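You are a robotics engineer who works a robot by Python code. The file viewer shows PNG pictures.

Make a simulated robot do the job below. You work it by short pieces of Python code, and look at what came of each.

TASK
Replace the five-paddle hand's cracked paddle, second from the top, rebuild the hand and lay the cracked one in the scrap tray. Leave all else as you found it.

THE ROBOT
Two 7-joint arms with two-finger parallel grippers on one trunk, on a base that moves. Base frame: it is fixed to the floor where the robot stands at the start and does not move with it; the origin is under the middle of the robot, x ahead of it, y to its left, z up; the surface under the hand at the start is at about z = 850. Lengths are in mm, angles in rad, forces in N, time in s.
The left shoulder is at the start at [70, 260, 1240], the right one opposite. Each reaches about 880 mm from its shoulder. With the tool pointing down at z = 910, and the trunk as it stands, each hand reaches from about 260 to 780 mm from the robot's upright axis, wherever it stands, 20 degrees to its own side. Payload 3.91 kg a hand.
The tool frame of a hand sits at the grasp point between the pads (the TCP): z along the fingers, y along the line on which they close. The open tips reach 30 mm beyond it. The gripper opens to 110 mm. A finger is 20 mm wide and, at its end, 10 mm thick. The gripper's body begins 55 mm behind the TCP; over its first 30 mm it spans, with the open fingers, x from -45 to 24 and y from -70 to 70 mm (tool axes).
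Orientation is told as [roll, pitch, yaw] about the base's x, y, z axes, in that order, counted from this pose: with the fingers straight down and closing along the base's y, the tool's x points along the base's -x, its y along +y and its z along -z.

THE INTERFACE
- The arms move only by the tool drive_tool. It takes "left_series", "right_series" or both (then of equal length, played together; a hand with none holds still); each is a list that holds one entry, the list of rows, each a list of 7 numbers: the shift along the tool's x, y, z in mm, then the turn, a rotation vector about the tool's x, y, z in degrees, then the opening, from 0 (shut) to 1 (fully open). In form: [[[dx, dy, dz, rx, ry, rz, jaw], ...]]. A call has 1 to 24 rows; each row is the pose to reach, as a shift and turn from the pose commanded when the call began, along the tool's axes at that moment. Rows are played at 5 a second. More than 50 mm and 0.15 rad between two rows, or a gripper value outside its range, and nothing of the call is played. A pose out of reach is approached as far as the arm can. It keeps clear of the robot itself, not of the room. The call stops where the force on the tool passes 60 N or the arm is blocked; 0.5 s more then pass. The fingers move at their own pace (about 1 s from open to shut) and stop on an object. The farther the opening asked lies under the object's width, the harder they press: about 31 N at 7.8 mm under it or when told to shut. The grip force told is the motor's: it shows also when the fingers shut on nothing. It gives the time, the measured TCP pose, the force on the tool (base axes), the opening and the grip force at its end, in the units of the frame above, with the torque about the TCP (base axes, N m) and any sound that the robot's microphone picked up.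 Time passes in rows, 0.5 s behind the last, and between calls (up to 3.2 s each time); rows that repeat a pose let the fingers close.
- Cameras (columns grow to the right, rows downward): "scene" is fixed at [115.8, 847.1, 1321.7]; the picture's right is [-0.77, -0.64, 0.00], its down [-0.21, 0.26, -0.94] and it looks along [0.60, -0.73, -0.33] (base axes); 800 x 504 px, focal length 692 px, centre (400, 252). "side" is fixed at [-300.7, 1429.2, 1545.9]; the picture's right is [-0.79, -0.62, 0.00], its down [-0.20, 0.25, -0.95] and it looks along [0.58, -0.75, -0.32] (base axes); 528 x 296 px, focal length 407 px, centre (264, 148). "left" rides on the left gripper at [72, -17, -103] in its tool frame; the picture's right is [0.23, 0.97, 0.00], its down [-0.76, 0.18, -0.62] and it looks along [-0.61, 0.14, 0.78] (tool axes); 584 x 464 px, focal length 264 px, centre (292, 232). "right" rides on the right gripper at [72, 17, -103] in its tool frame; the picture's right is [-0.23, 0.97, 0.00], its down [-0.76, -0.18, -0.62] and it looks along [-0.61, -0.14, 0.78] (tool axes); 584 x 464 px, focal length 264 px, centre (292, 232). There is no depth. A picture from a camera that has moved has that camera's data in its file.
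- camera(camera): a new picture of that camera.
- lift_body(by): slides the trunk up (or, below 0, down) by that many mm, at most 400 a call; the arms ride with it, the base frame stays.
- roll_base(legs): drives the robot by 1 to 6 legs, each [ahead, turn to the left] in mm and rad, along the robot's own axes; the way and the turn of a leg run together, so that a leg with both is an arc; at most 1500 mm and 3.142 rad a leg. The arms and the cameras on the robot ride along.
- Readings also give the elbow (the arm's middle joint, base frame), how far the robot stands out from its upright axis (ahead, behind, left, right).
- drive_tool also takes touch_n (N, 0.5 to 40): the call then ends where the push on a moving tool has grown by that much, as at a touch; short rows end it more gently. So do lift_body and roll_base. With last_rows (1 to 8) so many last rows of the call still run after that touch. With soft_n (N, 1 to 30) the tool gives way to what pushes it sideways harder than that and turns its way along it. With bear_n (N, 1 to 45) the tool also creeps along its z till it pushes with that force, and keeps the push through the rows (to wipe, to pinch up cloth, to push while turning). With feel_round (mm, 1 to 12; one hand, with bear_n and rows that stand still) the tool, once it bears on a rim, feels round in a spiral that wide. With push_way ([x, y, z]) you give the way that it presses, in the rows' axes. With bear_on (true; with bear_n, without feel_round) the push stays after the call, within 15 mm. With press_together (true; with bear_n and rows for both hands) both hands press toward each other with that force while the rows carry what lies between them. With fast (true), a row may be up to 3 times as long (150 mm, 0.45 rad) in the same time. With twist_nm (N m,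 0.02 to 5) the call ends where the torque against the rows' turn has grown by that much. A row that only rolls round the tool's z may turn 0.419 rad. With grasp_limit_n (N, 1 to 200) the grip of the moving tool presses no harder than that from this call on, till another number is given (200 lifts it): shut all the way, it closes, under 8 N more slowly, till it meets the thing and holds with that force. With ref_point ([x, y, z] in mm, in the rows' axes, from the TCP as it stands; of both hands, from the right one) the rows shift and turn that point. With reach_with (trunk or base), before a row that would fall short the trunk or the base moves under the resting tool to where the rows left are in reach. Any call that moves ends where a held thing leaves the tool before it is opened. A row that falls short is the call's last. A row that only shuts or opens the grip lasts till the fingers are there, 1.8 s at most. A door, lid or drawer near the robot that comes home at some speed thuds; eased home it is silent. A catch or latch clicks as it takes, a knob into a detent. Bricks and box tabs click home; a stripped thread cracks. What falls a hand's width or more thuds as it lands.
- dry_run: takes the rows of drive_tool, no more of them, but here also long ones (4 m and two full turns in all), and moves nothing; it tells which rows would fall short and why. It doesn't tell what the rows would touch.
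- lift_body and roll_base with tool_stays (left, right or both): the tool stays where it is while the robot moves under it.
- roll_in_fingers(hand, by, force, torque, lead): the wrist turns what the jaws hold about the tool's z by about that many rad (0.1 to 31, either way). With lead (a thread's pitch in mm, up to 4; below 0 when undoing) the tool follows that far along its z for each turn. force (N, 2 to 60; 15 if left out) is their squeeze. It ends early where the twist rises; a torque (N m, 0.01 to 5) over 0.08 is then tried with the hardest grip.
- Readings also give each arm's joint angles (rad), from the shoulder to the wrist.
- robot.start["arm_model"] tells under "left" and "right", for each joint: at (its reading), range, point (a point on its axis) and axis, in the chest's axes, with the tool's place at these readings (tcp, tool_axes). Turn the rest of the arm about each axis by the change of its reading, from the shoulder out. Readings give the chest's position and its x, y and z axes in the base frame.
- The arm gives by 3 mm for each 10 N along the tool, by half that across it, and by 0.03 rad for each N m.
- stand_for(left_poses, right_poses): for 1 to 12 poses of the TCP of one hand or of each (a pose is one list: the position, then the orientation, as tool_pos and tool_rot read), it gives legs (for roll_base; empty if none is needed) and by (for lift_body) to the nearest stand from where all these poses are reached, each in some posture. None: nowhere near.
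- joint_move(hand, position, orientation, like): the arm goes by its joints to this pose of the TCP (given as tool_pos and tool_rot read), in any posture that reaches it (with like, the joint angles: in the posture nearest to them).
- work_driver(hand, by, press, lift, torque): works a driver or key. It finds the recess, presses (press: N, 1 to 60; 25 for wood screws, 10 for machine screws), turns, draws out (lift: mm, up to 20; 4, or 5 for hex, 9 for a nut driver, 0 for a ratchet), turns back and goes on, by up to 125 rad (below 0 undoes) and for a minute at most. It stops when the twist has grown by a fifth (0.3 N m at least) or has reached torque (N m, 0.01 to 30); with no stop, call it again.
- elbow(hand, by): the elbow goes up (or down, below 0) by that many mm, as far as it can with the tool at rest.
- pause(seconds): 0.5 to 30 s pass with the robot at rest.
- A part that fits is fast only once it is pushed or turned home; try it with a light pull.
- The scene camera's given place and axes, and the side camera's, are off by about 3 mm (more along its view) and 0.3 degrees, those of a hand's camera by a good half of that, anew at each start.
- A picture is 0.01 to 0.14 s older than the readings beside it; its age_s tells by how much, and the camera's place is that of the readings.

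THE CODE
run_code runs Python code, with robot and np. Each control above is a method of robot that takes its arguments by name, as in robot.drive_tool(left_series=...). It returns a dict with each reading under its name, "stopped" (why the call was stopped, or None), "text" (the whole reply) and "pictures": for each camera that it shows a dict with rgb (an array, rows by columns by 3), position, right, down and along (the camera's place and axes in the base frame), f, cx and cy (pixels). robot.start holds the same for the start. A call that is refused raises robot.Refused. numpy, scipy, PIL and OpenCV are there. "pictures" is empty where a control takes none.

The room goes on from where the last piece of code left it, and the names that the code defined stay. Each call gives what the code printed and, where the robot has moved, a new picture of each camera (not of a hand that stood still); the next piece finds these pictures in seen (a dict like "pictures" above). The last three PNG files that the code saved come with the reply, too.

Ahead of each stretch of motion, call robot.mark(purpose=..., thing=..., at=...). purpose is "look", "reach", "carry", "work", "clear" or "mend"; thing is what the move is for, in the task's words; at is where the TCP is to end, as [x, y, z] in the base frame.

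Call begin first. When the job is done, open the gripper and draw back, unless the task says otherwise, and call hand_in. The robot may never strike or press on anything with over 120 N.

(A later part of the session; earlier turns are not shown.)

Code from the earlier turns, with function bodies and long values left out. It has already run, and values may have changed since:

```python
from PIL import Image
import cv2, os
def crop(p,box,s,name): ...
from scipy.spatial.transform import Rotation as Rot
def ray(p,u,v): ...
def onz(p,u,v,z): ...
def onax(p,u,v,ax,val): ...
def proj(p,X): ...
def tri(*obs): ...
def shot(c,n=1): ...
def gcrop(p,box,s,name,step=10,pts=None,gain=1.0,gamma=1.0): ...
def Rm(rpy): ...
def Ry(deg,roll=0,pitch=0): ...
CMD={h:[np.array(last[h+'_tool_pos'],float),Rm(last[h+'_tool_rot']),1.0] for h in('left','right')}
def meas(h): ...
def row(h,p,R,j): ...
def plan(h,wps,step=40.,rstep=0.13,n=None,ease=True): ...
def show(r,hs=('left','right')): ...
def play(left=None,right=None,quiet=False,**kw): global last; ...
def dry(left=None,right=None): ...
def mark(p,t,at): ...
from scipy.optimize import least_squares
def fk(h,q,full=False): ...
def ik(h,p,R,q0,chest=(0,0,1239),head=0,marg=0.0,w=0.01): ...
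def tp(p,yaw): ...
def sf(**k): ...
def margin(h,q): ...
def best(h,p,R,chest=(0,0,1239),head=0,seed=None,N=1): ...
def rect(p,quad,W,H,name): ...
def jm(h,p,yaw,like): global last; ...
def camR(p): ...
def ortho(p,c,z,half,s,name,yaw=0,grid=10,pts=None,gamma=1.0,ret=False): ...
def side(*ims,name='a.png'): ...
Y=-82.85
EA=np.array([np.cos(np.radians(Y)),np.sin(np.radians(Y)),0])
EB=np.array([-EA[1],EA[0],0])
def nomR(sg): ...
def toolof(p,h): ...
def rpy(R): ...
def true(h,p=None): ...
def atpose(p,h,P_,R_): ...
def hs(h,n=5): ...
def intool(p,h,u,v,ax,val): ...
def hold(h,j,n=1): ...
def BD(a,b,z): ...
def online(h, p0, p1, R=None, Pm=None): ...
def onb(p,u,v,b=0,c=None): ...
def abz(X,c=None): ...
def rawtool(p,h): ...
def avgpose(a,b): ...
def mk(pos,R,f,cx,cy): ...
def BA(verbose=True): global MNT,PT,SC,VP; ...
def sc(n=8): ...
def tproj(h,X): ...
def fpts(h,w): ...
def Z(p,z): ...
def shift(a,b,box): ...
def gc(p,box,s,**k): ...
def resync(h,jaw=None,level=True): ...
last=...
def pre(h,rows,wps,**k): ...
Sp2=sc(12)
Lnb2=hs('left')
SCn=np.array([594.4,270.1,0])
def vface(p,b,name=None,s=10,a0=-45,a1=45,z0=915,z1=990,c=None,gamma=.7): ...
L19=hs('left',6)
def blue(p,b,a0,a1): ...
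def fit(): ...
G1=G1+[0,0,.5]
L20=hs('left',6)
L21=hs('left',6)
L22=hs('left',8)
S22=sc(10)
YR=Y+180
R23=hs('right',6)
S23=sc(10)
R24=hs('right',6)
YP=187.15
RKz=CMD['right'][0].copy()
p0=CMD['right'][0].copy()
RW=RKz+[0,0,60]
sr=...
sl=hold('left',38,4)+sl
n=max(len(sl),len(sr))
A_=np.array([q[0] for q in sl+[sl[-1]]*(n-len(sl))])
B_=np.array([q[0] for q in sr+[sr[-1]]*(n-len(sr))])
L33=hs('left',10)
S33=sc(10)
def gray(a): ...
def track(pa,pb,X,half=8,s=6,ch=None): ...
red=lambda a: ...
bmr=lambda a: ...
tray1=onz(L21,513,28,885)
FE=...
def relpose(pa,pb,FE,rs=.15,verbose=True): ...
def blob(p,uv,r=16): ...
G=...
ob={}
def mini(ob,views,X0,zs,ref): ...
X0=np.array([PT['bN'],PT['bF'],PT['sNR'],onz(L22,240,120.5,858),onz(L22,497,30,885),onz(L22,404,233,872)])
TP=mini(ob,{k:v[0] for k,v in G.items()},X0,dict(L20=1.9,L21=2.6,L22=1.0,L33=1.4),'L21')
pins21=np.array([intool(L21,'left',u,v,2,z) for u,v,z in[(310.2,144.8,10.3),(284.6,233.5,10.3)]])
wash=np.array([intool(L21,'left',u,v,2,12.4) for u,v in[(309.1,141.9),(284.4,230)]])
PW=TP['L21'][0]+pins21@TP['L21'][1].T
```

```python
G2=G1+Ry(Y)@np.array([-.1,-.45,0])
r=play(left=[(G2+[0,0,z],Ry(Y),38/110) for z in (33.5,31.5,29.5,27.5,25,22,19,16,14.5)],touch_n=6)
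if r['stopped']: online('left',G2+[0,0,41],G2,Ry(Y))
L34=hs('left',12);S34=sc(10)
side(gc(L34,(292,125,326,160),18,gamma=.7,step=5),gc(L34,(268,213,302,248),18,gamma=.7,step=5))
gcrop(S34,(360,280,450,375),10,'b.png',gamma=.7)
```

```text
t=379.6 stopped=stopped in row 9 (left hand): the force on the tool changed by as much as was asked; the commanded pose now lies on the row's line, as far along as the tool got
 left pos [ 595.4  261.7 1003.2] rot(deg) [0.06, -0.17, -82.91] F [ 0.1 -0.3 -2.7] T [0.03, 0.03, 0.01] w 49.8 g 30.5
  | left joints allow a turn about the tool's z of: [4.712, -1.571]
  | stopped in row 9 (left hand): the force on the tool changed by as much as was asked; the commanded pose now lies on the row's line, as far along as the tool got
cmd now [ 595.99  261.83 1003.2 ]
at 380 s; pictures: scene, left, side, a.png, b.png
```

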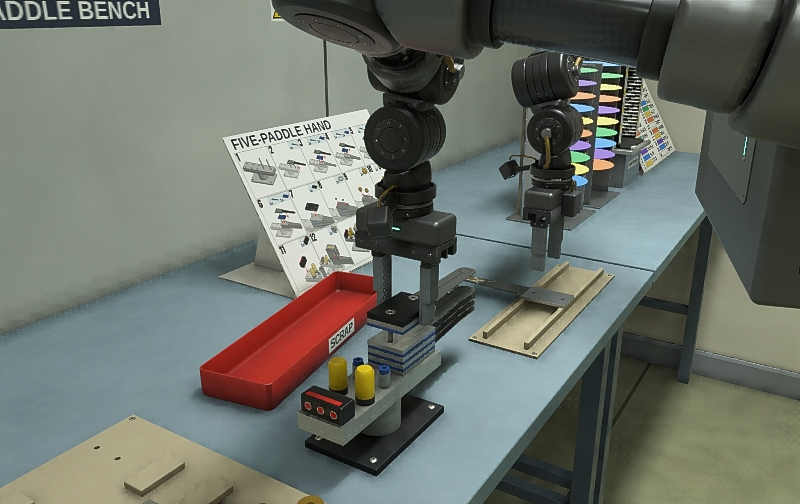

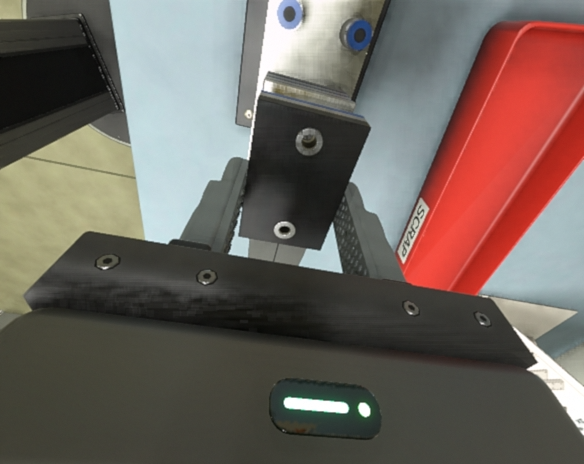

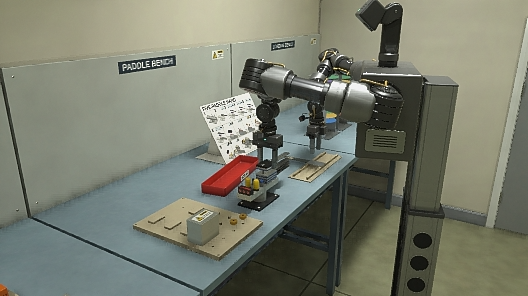

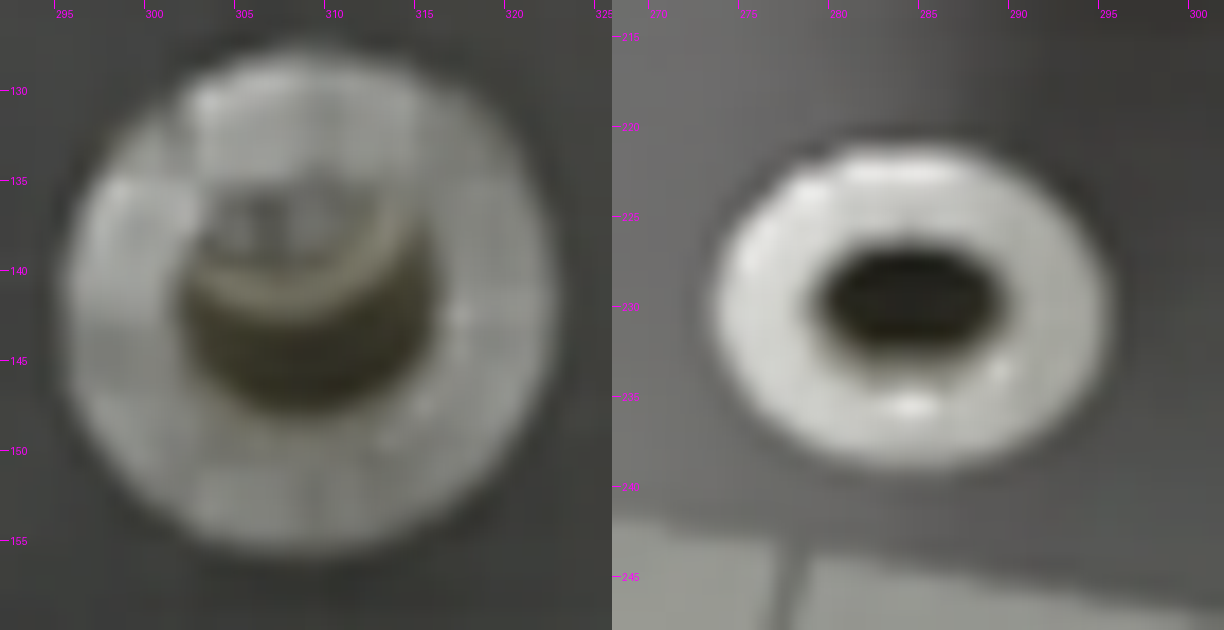

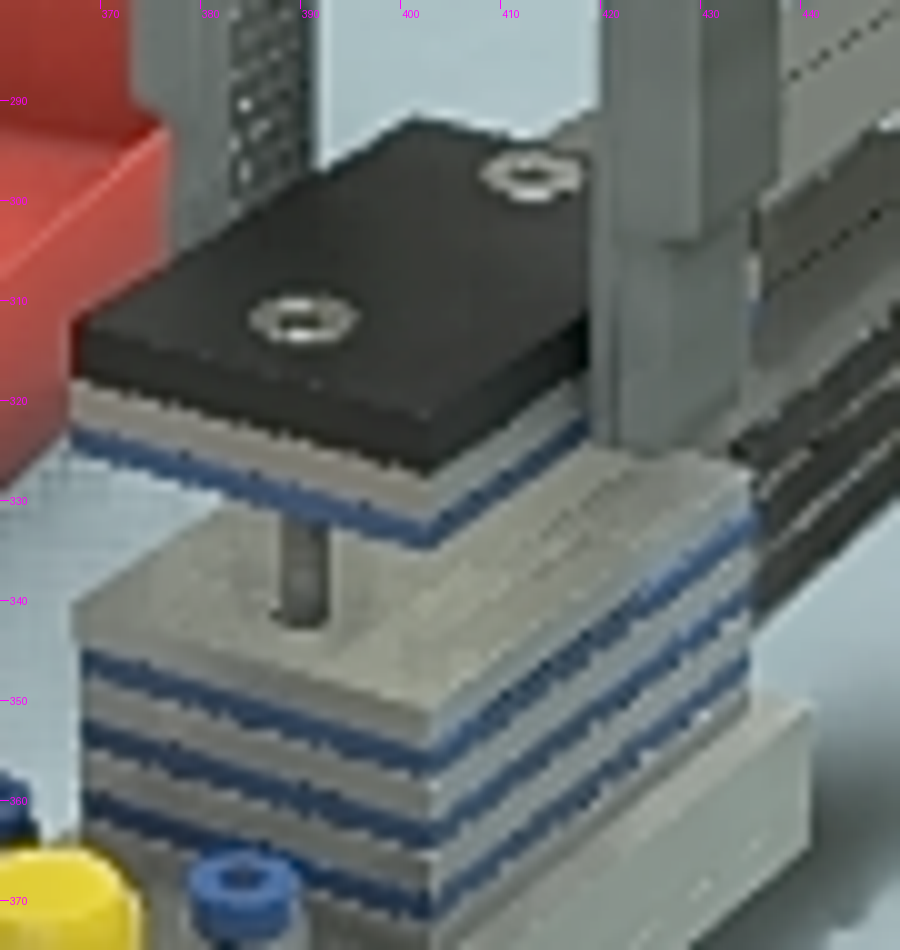

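```python
def addview(k,p,a,b):
    G[k]=(p,a,b);a=blob(p,blob(p,a));b=blob(p,blob(p,b))
    ob[k]=[a,b]+[track(L22,p,X,h,ch=ch)[0] for X,h,ch in [(PT['sNR'],4,None),(onz(L22,240,120.5,858),5,None),(onz(L22,497,30,885),12,bmr),(onz(L22,404,233,872),10,None)]]
addview('L34',L34,(290,14),(358,36))
ZS=dict(L20=1.9,L21=2.6,L22=1.0,L33=1.4,L34=(337.2-322.1)/.8-(L34['tool'][0][2]-983.8)+0)
print(ZS)
TP=mini(ob,{k:v[0] for k,v in G.items()},X0,ZS,'L21')
PW=TP['L21'][0]+pins21@TP['L21'][1].T
for k,(P_,R_) in TP.items(): print(k,P_,rpy(R_),'pins in tool',((PW-P_)@R_).round(2).tolist())
print(intool(L34,'left',306.8,135.4,2,20.3),intool(L34,'left',308,135.6,2,21.5))
print(last['text'])
```

```text
{'L20': 1.9, 'L21': 2.6, 'L22': 1.0, 'L33': 1.4, 'L34': np.float64(-0.5250000000001336)}
rms 0.47943288677075746
L20 [595.16 262.66 984.76] [  0.01   0.02 -82.84] pins in tool [[31.88, 0.37, 1.7], [-18.69, 0.05, 1.72]]
L21 [595.01 262.96 993.35] [  0.03   0.05 -82.82] pins in tool [[31.56, 0.49, 10.3], [-19.01, 0.16, 10.3]]
L22 [ 594.56  263.46 1017.04] [ -0.01  -0.02 -82.85] pins in tool [[31.03, 0.87, 33.95], [-19.54, 0.56, 34.01]]
L33 [ 595.87  262.76 1018.94] [ -0.05  -0.02 -82.86] pins in tool [[31.88, -0.33, 35.86], [-18.69, -0.62, 35.91]]
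L34 [ 596.02  262.54 1002.18] [  0.02  -0.01 -82.87] pins in tool [[32.11, -0.49, 19.1], [-18.46, -0.78, 19.14]]
[31.96 -0.68 20.3 ] [31.62  0.04 21.5 ]
t: 379.6
left_tool_pos: [595.4, 261.7, 1003.2]
left_tool_rot: [0.001, -0.003, -1.447]
left_wrist_force: [0.1, -0.3, -2.7]
left_ft_torque: [0.03, 0.03, 0.01]
left_grip_width: 49.8
left_grasp_force: 30.5
left_joint angles: [1.772, -0.049, -1.925, 1.7, -1.183, 0.15, 1.436]
left_elbow: [487.0, 456.8, 1350.6]
right_tool_pos: [610.2, -120.2, 958.8]
right_tool_rot: [0.0, -0.003, -3.017]
right_wrist_force: [-0.3, -1.3, 0.8]
right_ft_torque: [-0.04, 0.0, 0.03]
right_grip_width: 59.4
right_grasp_force: 0.1
right_joint angles: [1.81, 1.038, -2.246, 2.475, -1.176, -0.278, 0.073]
right_elbow: [665.9, -325.7, 1321.0]
left joints allow a turn about the tool's z of: [4.712, -1.571]
trunk travel left (down, up): [-797.0, 143.0]
robot x, y, heading: [169.3, 79.7, 0.424]
stands out: [521.0, 284.0, 323.0, 649.0]
chest position: [174.1, 78.6, 1286.2]
chest axes: [[0.9094, 0.416, -0.0003], [-0.416, 0.9094, 0.0001], [0.0003, 0.0, 1.0]]
stopped in row 9 (left hand): the force on the tool changed by as much as was asked; the commanded pose now lies on the row's line, as far along as the tool got
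at 380 s; pictures: none, as the robot has not moved
```

```python
G3=G2+Ry(Y)@np.array([0,-.6,0]);z0=CMD['left'][0][2]
r=play(left=[(Z(G3,z0+z),Ry(Y),38/110) for z in (0,-1.5,-3,-4.5)],touch_n=8)
if r['stopped']: online('left',G3+[0,0,41],G3,Ry(Y))
L35=hs('left',12);S35=sc(10)
addview('L35',L35,(290,14),(360,36));ZS['L35']=ZS['L34']
TP=mini(ob,{k:v[0] for k,v in G.items()},X0,ZS,'L21');PW=TP['L21'][0]+pins21@TP['L21'][1].T
P_,R_=TP['L35'];print(((PW-P_)@R_).round(2).tolist())
side(gc(L35,(292,125,326,160),18,gamma=.7,step=5),gc(L35,(268,213,302,248),18,gamma=.7,step=5))
```

```text
t=380.8 stopped=None
 left pos [595.5 262.8 998.8] rot(deg) [0.06, -0.17, -82.96] F [-0.2  0.5 -1.3] T [0.01, -0.01, -0.02] w 49.8 g 31.4
  | left joints allow a turn about the tool's z of: [4.712, -1.571]
rms 0.6188313019496062
[[32.0, 0.43, 15.02], [-18.57, 0.15, 15.02]]
at 381 s; pictures: scene, left, side, a.png
```

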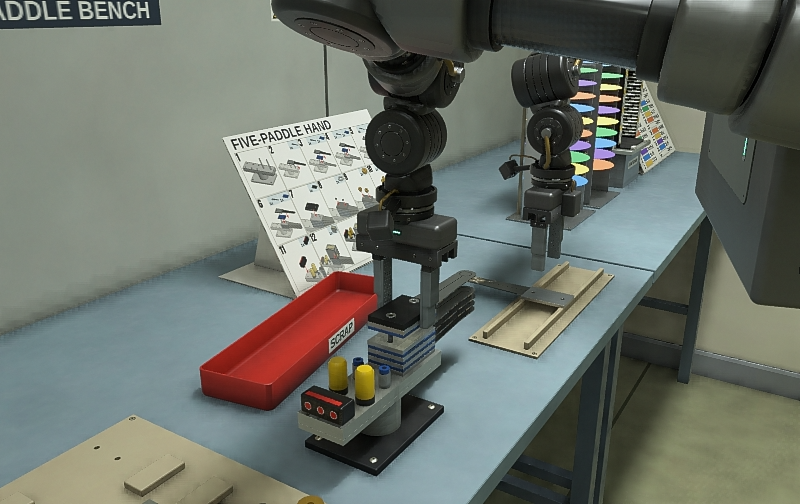

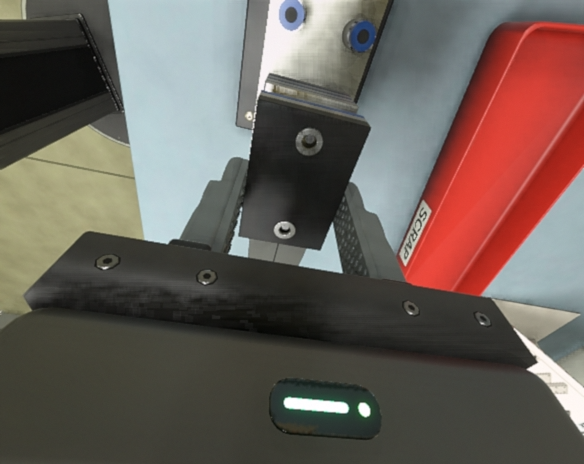

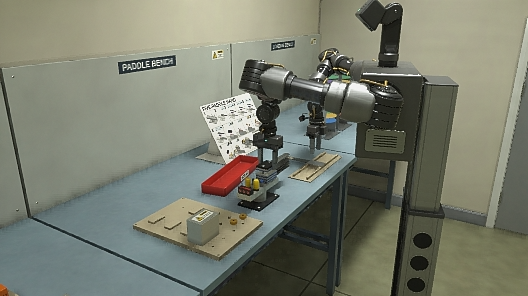

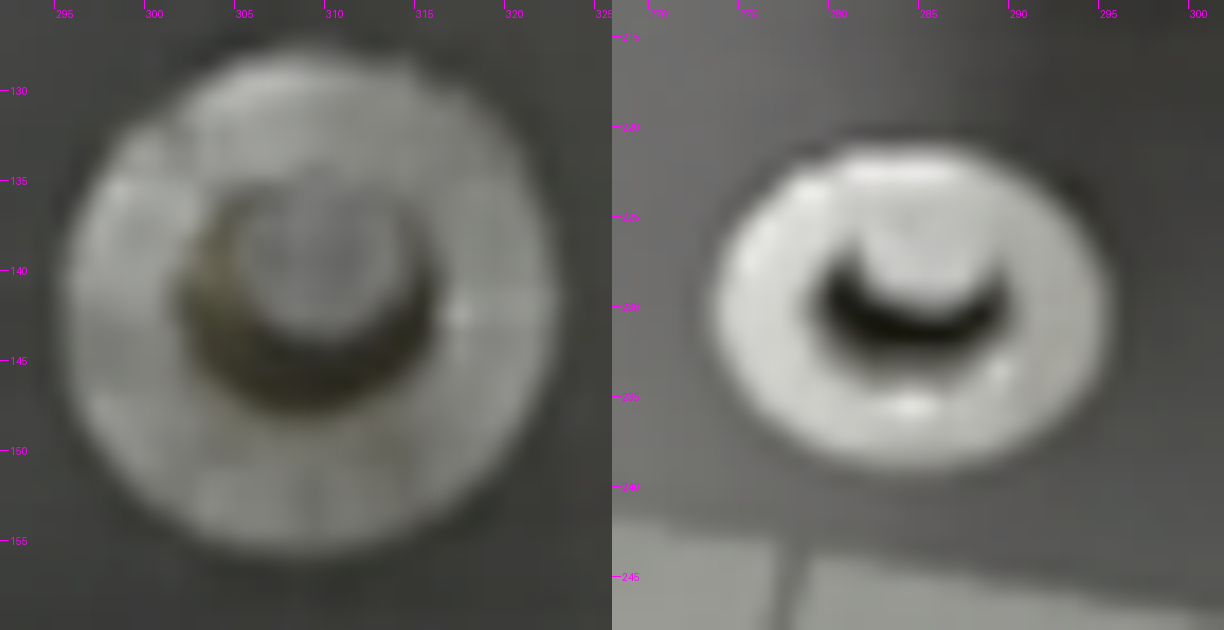

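```python
G4=G3+Ry(Y)@np.array([0,.2,0]);z0=CMD['left'][0][2]
r=play(left=[(Z(G4,z0-z),Ry(Y),38/110) for z in (1.2,2.5,4,6,9,12,14.5,16.5,18.5,20.5)],touch_n=10)
if r['stopped']: online('left',G4+[0,0,41],G4,Ry(Y))
L36=hs('left',8);S36=sc(10)
side(gc(L19,(230,70,380,270),4.5,gamma=.7),gc(L36,(230,70,380,270),4.5,gamma=.7))
side(gc(Sp2,(360,280,480,385),6,gamma=.7),gc(S36,(360,280,480,385),6,gamma=.7),name='b.png')
```

```text
t=382.2 stopped=stopped in row 5 (left hand): the force on the tool changed by as much as was asked; the commanded pose now lies on the row's line, as far along as the tool got
 left pos [595.7 262.8 998.8] rot(deg) [0.06, -0.17, -82.91] F [ 0.1 -0.3 -2.2] T [0.01, 0.0, 0.0] w 49.8 g 30.3
  | left joints allow a turn about the tool's z of: [4.712, -1.571]
  | stopped in row 5 (left hand): the force on the tool changed by as much as was asked; the commanded pose now lies on the row's line, as far along as the tool got
cmd now [595.59 261.78 998.8 ]
at 382 s; pictures: scene, side, a.png, b.png
```

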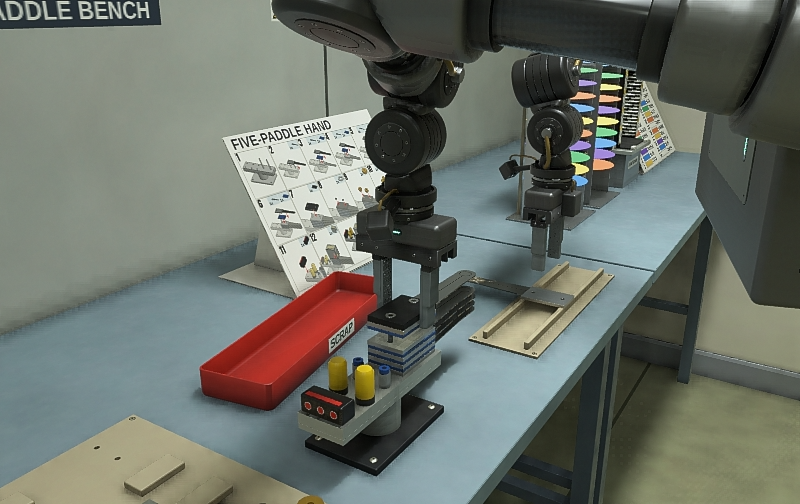

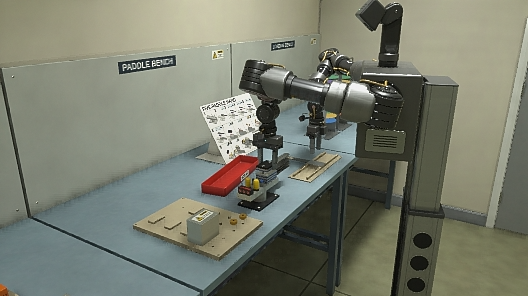

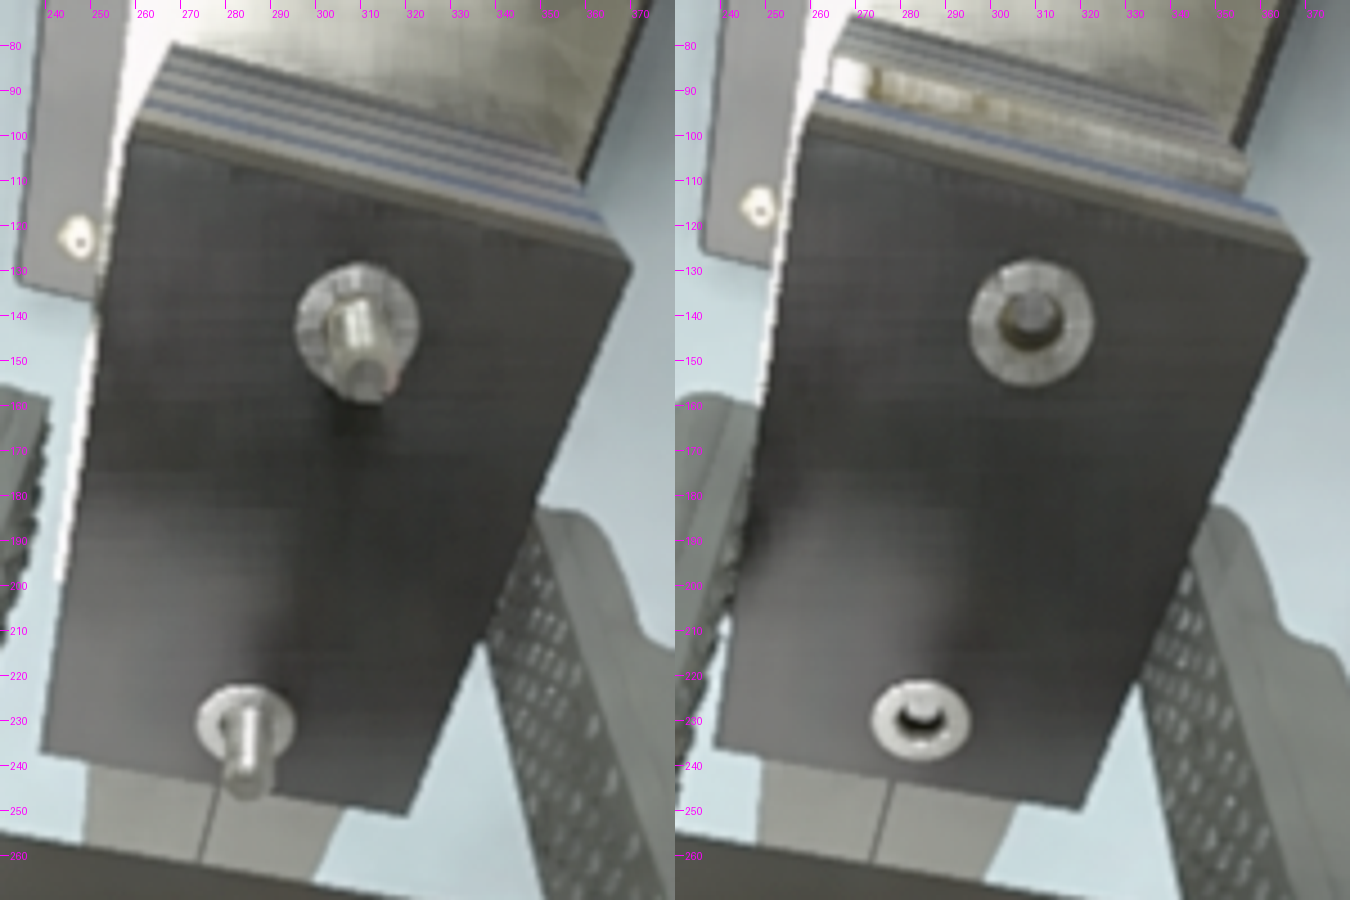

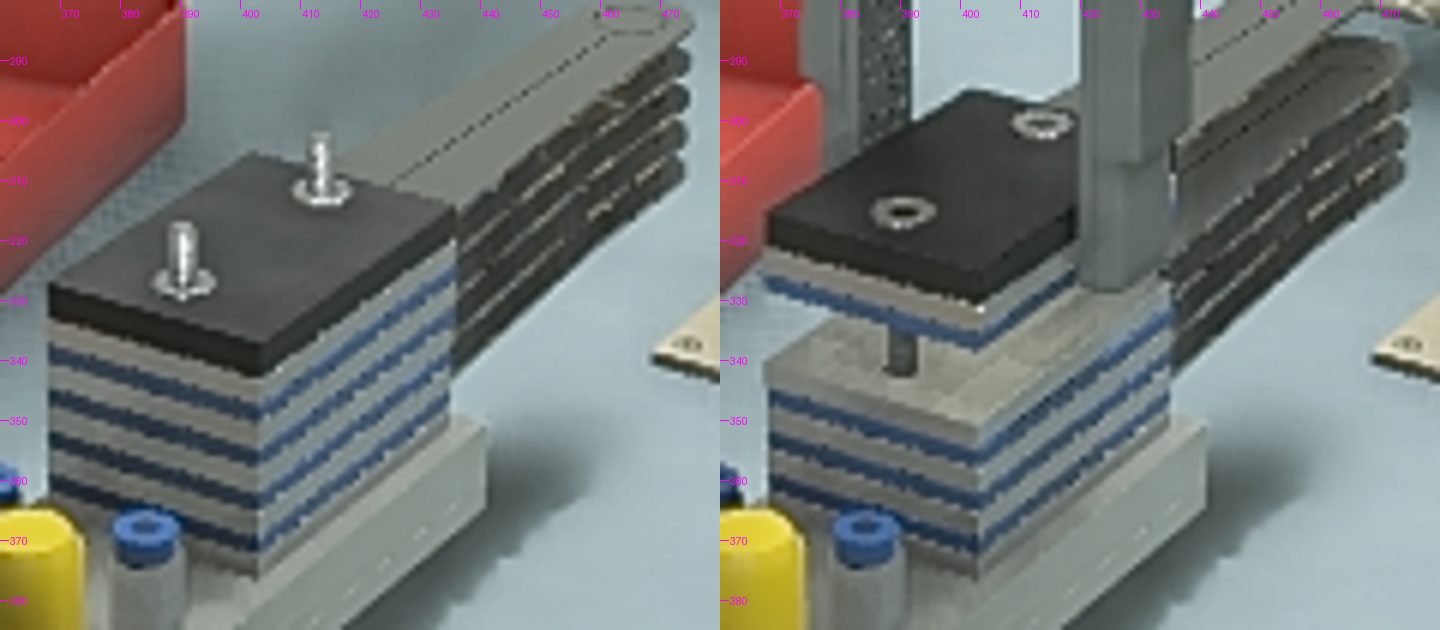

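```python
L36=hs('left',16);S36=sc(16)
ims=[gc(p,(250,82,300,112),9,gamma=.6,step=5) for p in (L20,L33,L36)];ims2=[gc(p,(330,100,380,135),9,gamma=.6,step=5) for p in (L20,L33,L36)]
side(*ims,name='/tmp/u.bmp');side(*ims2,name='/tmp/v.bmp');u_,v_=Image.open('/tmp/u.bmp'),Image.open('/tmp/v.bmp')
o=Image.new('RGB',(u_.width,u_.height+v_.height));o.paste(u_,(0,0));o.paste(v_,(0,u_.height));o.save('a.png')
side(gc(S23,(380,295,425,350),14,gamma=.7,step=5),gc(S36,(360,305,420,360),14,gamma=.7,step=5),name='b.png')
addview('L36',L36,(290,14),(360,36));ZS['L36']=ZS['L34']
TP=mini(ob,{k:v[0] for k,v in G.items()},X0,ZS,'L21');PW=TP['L21'][0]+pins21@TP['L21'][1].T
for k,(P_,R_) in TP.items(): print(k,((PW-P_)@R_).round(2).tolist())
for v in (317.4,326,342): print(onb(S23,390.3,v,-.66,Z(SCn,0)))
side(gc(R23,(268,125,298,170),18,gamma=1,step=5),gc(R24,(266,150,296,200),18,step=5),name='c.png')
```

```text
rms 0.6634567302547322
L20 [[31.88, 0.38, 1.51], [-18.7, 0.07, 1.53]]
L21 [[31.56, 0.49, 10.3], [-19.01, 0.16, 10.3]]
L22 [[31.03, 0.9, 33.78], [-19.54, 0.59, 33.84]]
L33 [[31.89, -0.29, 35.67], [-18.68, -0.59, 35.72]]
L34 [[32.11, -0.47, 18.82], [-18.46, -0.75, 18.86]]
L35 [[32.0, 0.44, 14.87], [-18.57, 0.16, 14.88]]
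L36 [[32.03, 0.26, 14.95], [-18.55, -0.03, 14.93]]
[-26.24  -0.66 984.79]
[-26.26  -0.66 973.81]
[-26.28  -0.66 953.1 ]
at 382 s; pictures: a.png, b.png, c.png
```

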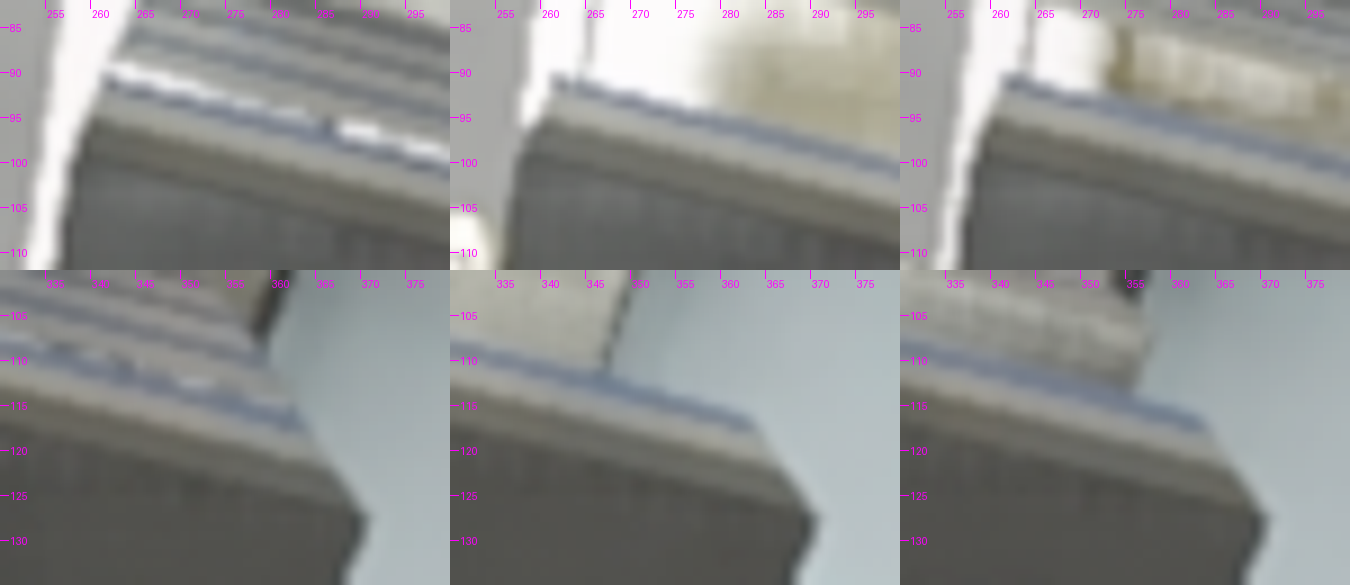

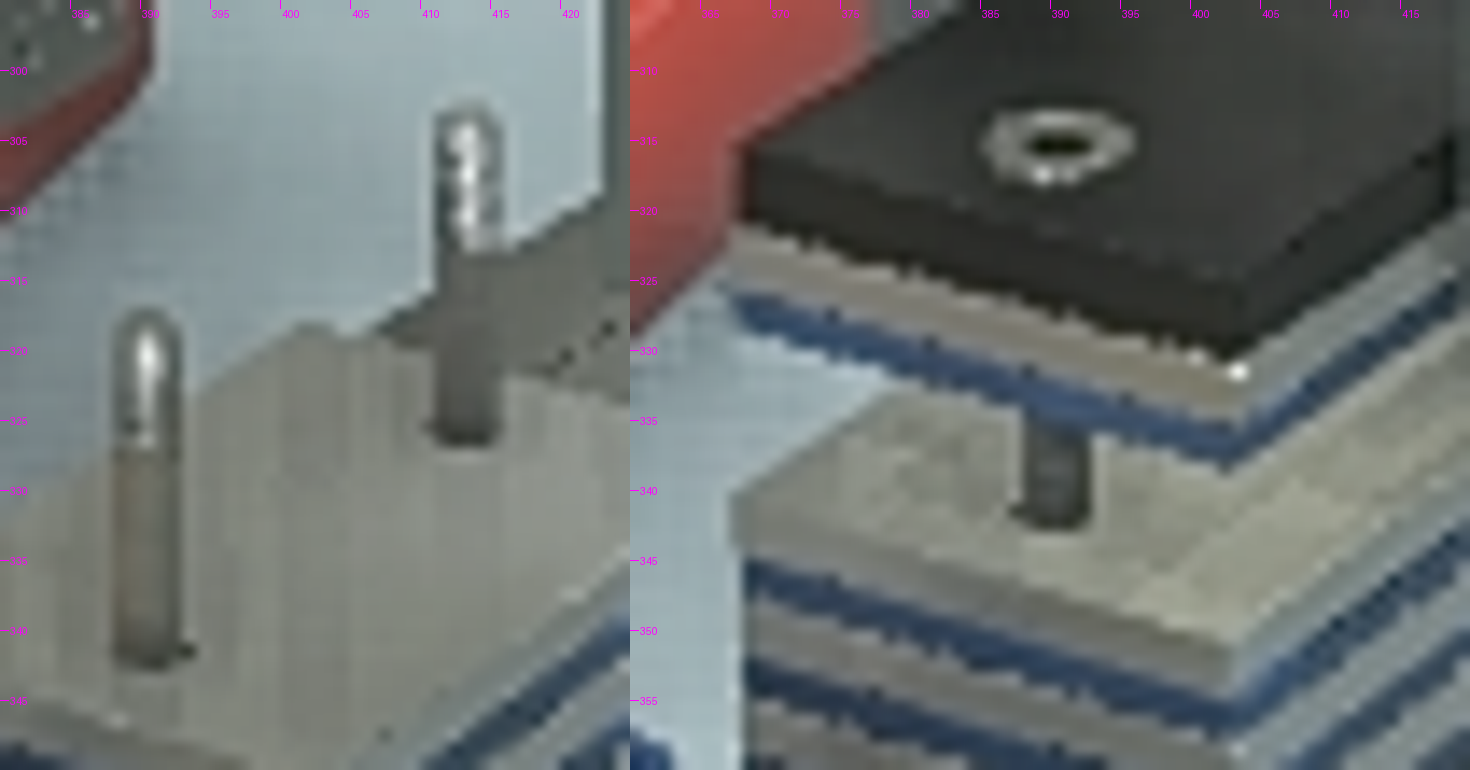

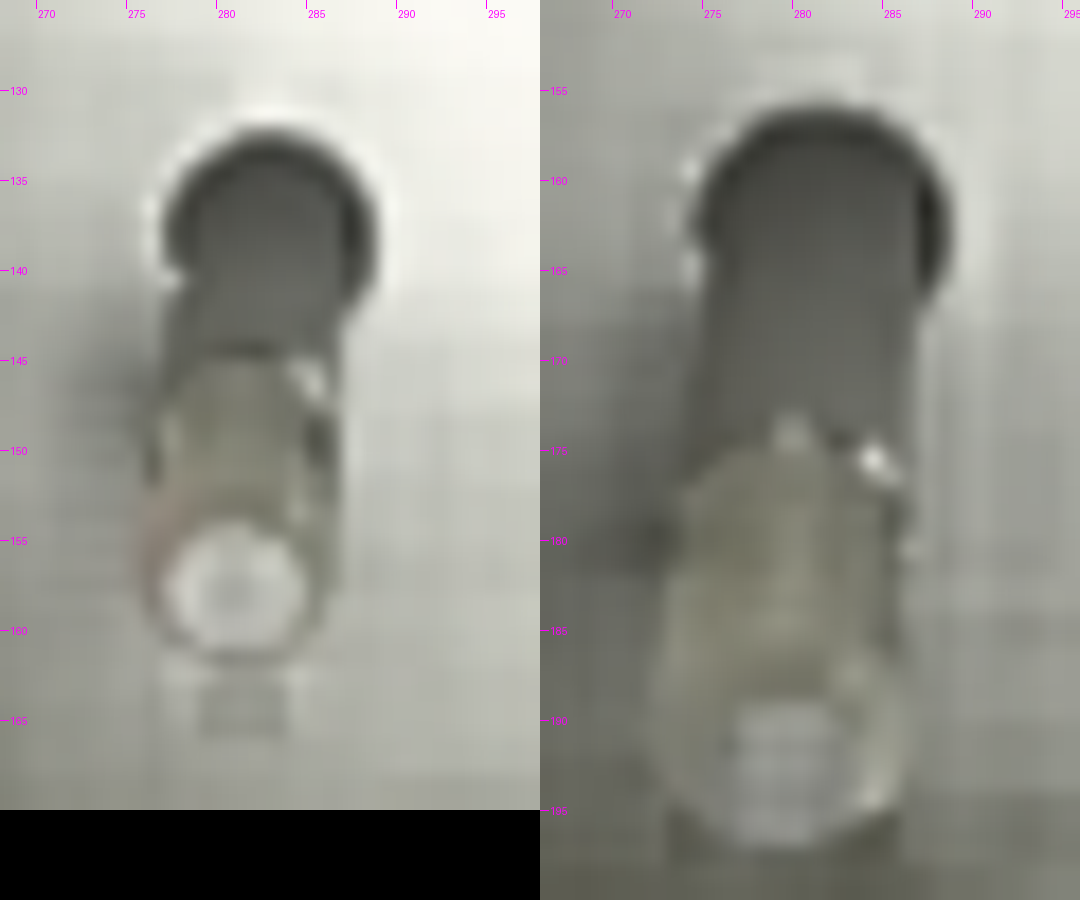

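```python
mark('carry','clamp plate, top paddle and spacer',Z(G4,983.5))
r=play(left=hold('left',38,4),bear_n=9,feel_round=1)
L37=hs('left',8);S37=sc(10)
side(gc(L19,(230,70,380,270),4.5,gamma=.7),gc(L37,(230,70,380,270),4.5,gamma=.7))
side(gc(Sp2,(360,280,480,385),6,gamma=.7),gc(S37,(360,280,480,385),6,gamma=.7),name='b.png')
```

```text
t=387.9 stopped=stopped in row 4 (left hand): it sank and bears again, or is held from two sides; the commanded pose is now the measured one
 left pos [595.1 262.9 983.9] rot(deg) [0.0, -0.23, -82.62] F [ 0.4 -0.7 -2. ] T [-0.01, -0.07, 0.02] w 49.8 g 31.2
  | left joints allow a turn about the tool's z of: [4.712, -1.571]
  | the left tool went since the first touch: [0.5, 0.5, -14.5]
  | stopped in row 4 (left hand): it sank and bears again, or is held from two sides; the commanded pose is now the measured one
at 388 s; pictures: scene, left, side, a.png, b.png
```

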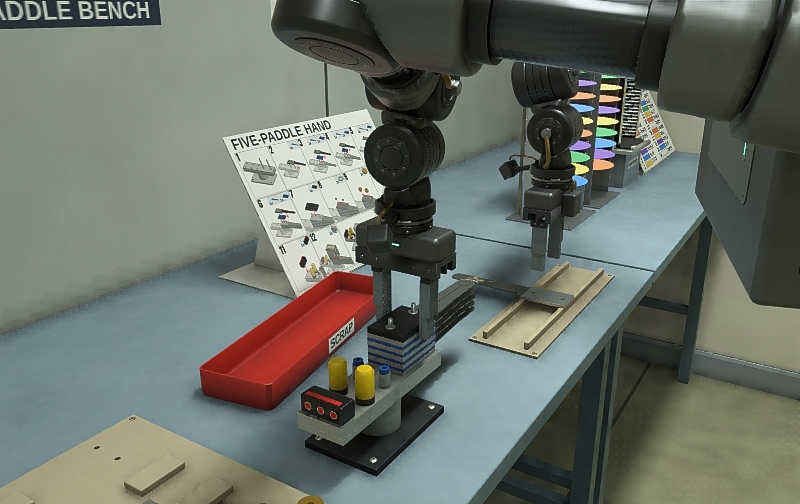

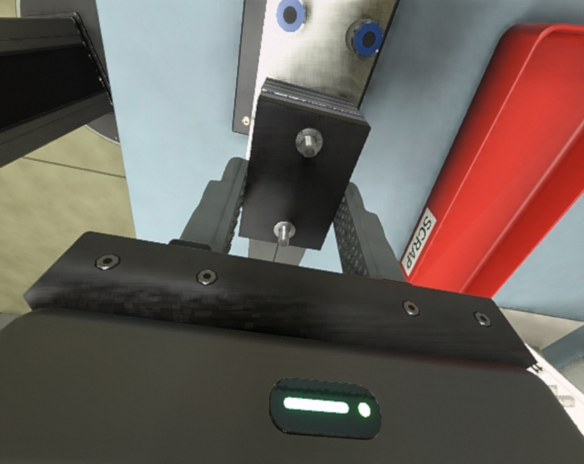

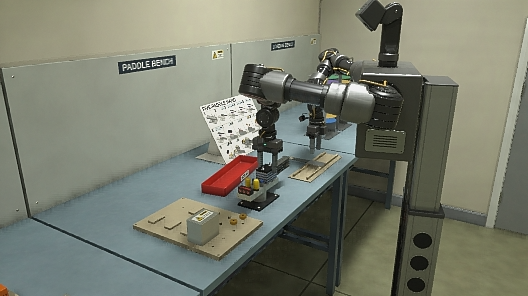

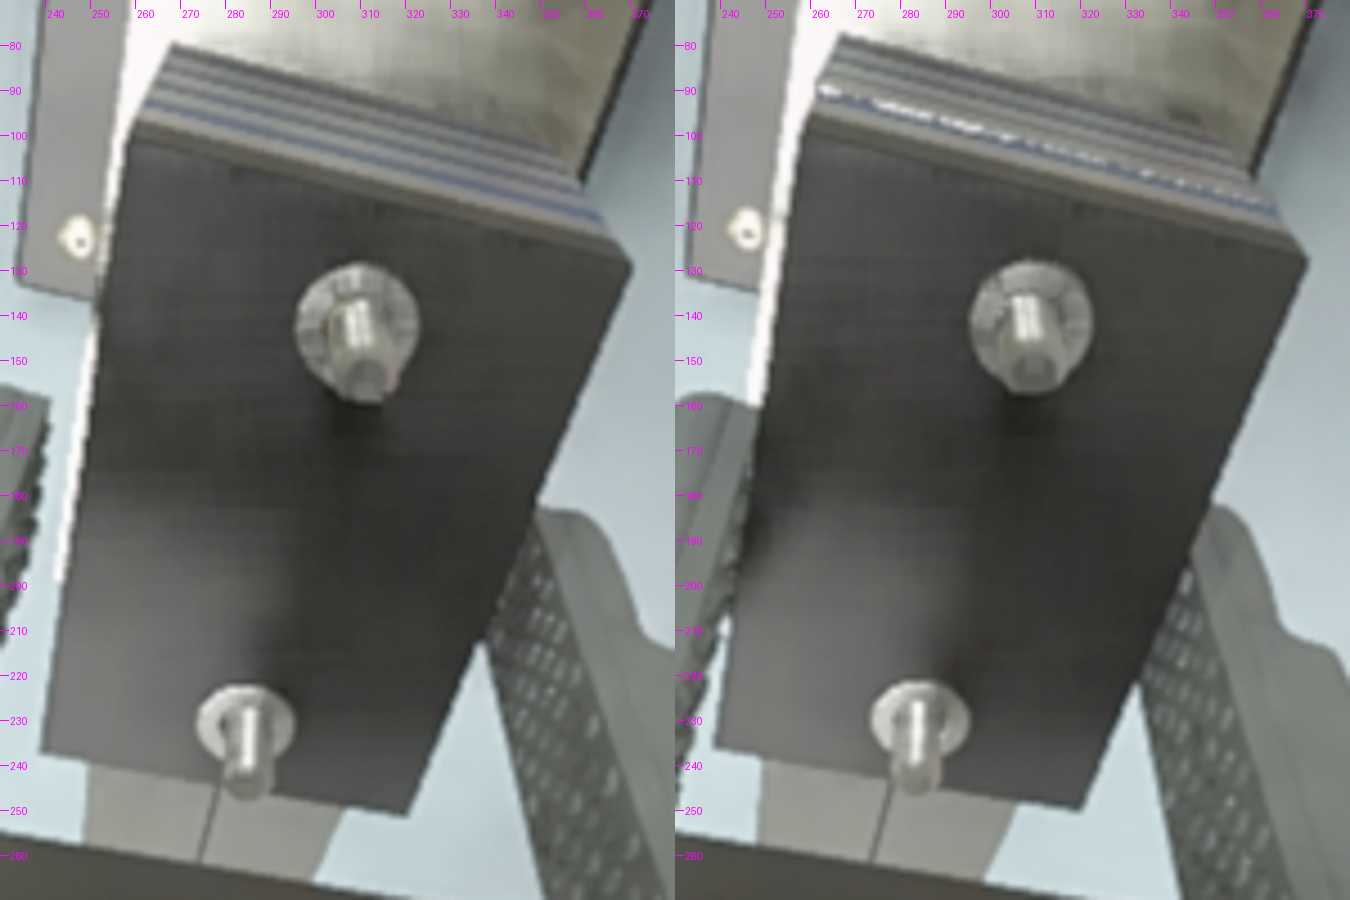

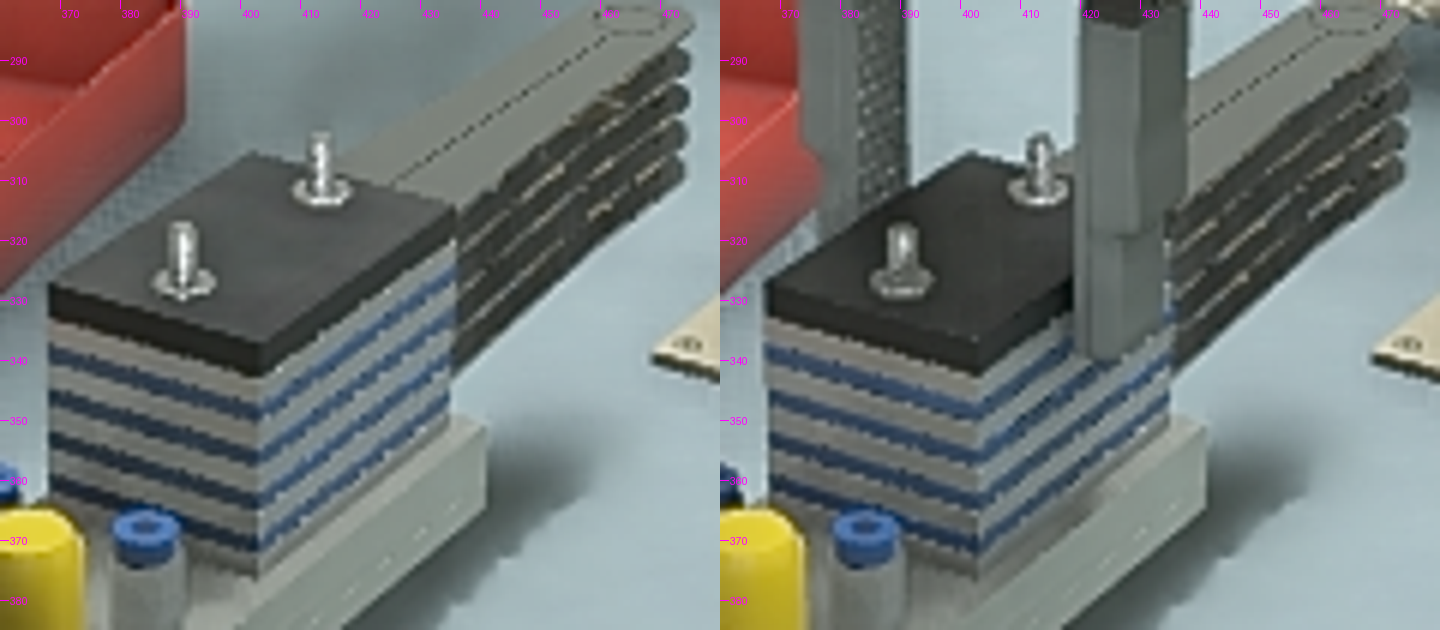

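```python
p0=CMD['left'][0].copy()
mark('clear','clamp plate',p0+[0,0,45])
play(left=hold('left',59,1),quiet=True);L38=hs('left',6)
N2=np.array([524.6,492.0,899.0])
mark('reach','front thumb nut',N2)
play(left=pre('left',[(p0+[0,0,z],Ry(Y),59/110) for z in (10,30)],[(p0+[0,12,52],None,56),([560,410,1035],None,42),(N2+[2,-12,75],None,36),(N2+[0,0,18],None,36)],step=42))
L39=hs('left',6);S39=sc(10)
side(gc(L39,(240,70,370,220),5),gc(S39,(360,280,480,385),6,gamma=.7))
```

```text
t=391.6 stopped=None
 left pos [525.4 493.  916. ] rot(deg) [0.17, 0.06, -82.91] F [ 0.9  0.4 -0.3] T [-0.01, 0.01, 0.01] w 35.8 g 0.0
  | left joints allow a turn about the tool's z of: [4.014, -2.094]
at 392 s; pictures: scene, left, side, a.png
```

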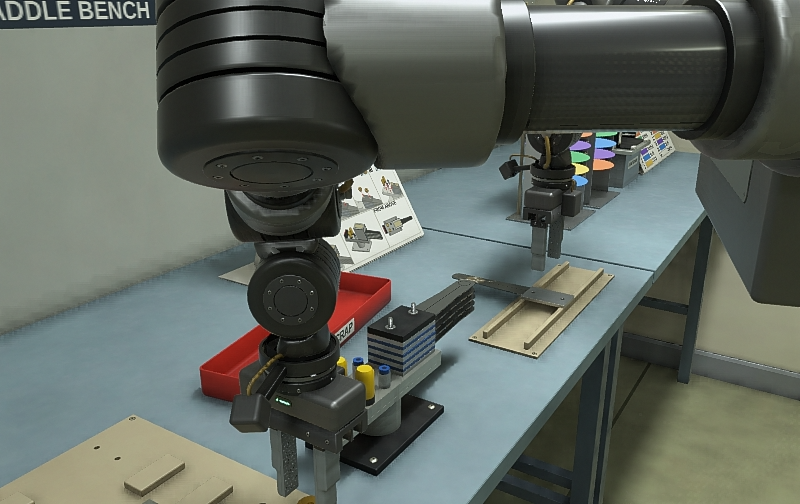

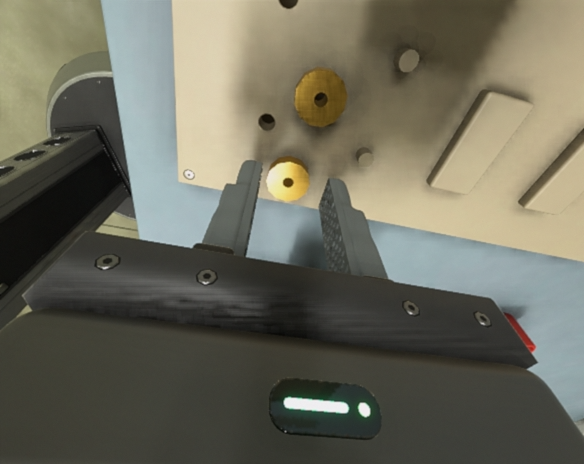

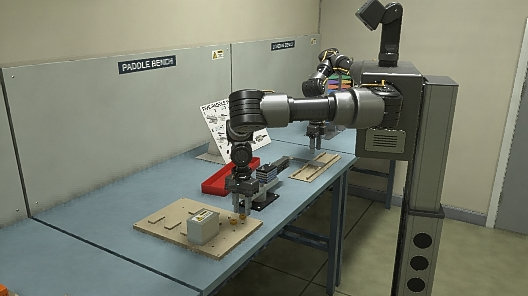

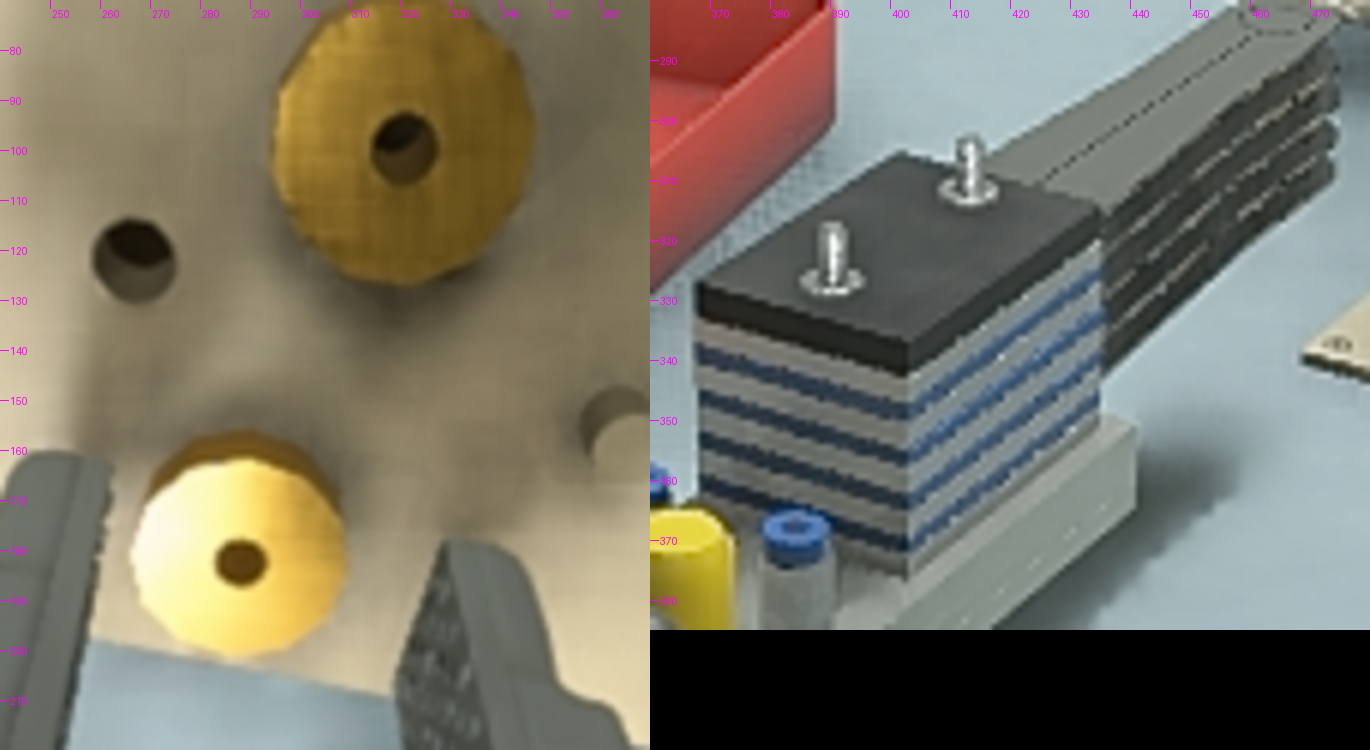

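```python
side(gc(Lnb2,(255,60,370,225),5),gc(L39,(255,60,370,225),5))
a=intool(Lnb2,'left',292,195.3,2,19.8);b=intool(Lnb2,'left',329,105.3,2,19.8);print(a,b,np.linalg.norm(a-b))
for zt in (36,37,38,39):
    a=intool(L39,'left',288.2,182.4,2,zt);b=intool(L39,'left',320.8,99.6,2,zt);print(zt,a,b,np.linalg.norm(a-b))
```

```text
[-0.14 -0.11 19.8 ] [46.57  5.13 19.8 ] 46.99718890102568
36 [-1.6  -2.03 36.  ] [44.91  3.44 36.  ] 46.83146745523732
37 [-2.12 -1.93 37.  ] [44.72  3.58 37.  ] 47.17111188775892
38 [-2.65 -1.82 38.  ] [44.54  3.73 38.  ] 47.51075632028051
39 [-3.17 -1.71 39.  ] [44.36  3.88 39.  ] 47.85040075280211
at 392 s; pictures: a.png
```

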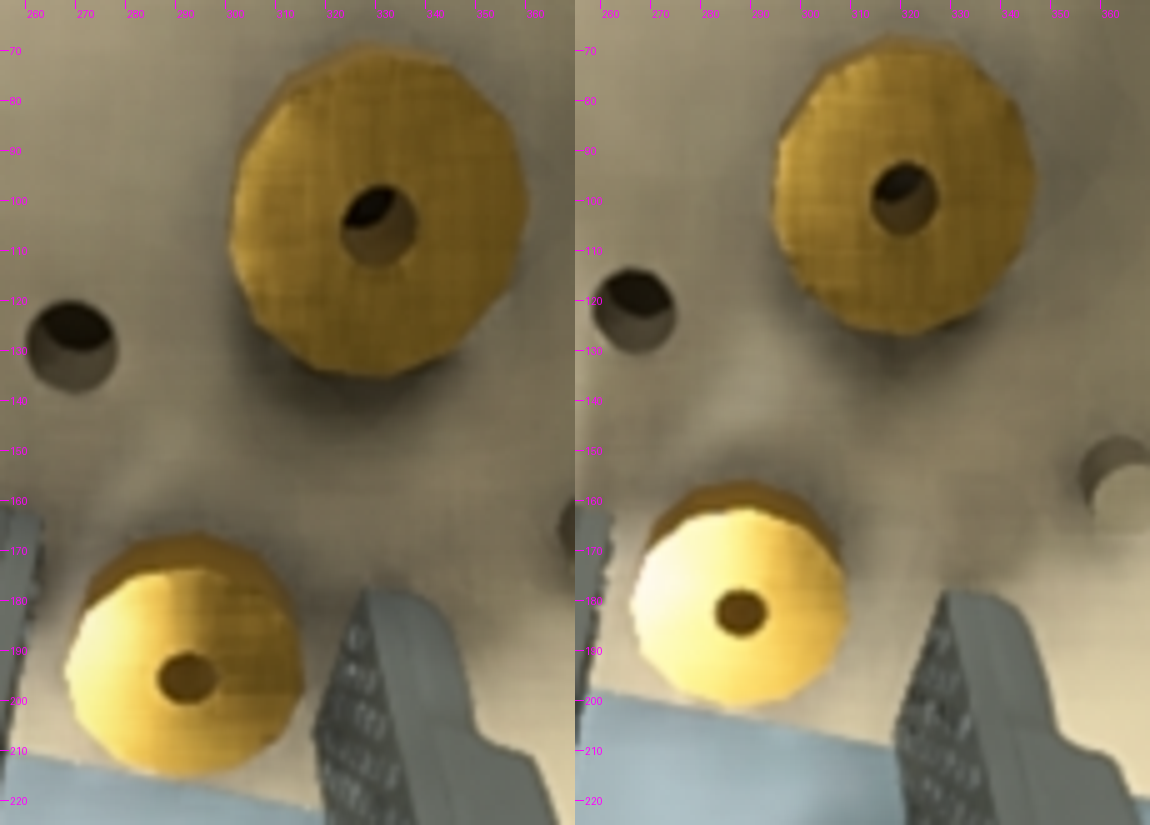

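```python
p=CMD['left'][0]+Ry(Y)@np.array([-2.0,-1.95,16.5])
play(left=[(p+[0,0,z],Ry(Y),36/110) for z in (10,3,0)]);L40=hs('left',6)
print(side(gc(L40,(255,155,330,225),9,pts=tproj('left',[0,0,20.3]))))
```

```text
t=392.4 stopped=None
 left pos [523.5 491.5 899.6] rot(deg) [0.06, 0.06, -82.91] F [-0.8  0.3  0.2] T [0.01, -0.01, -0.01] w 35.8 g 0.1
  | left joints allow a turn about the tool's z of: [4.014, -2.094]
None
at 392 s; pictures: scene, left, side, a.png
```

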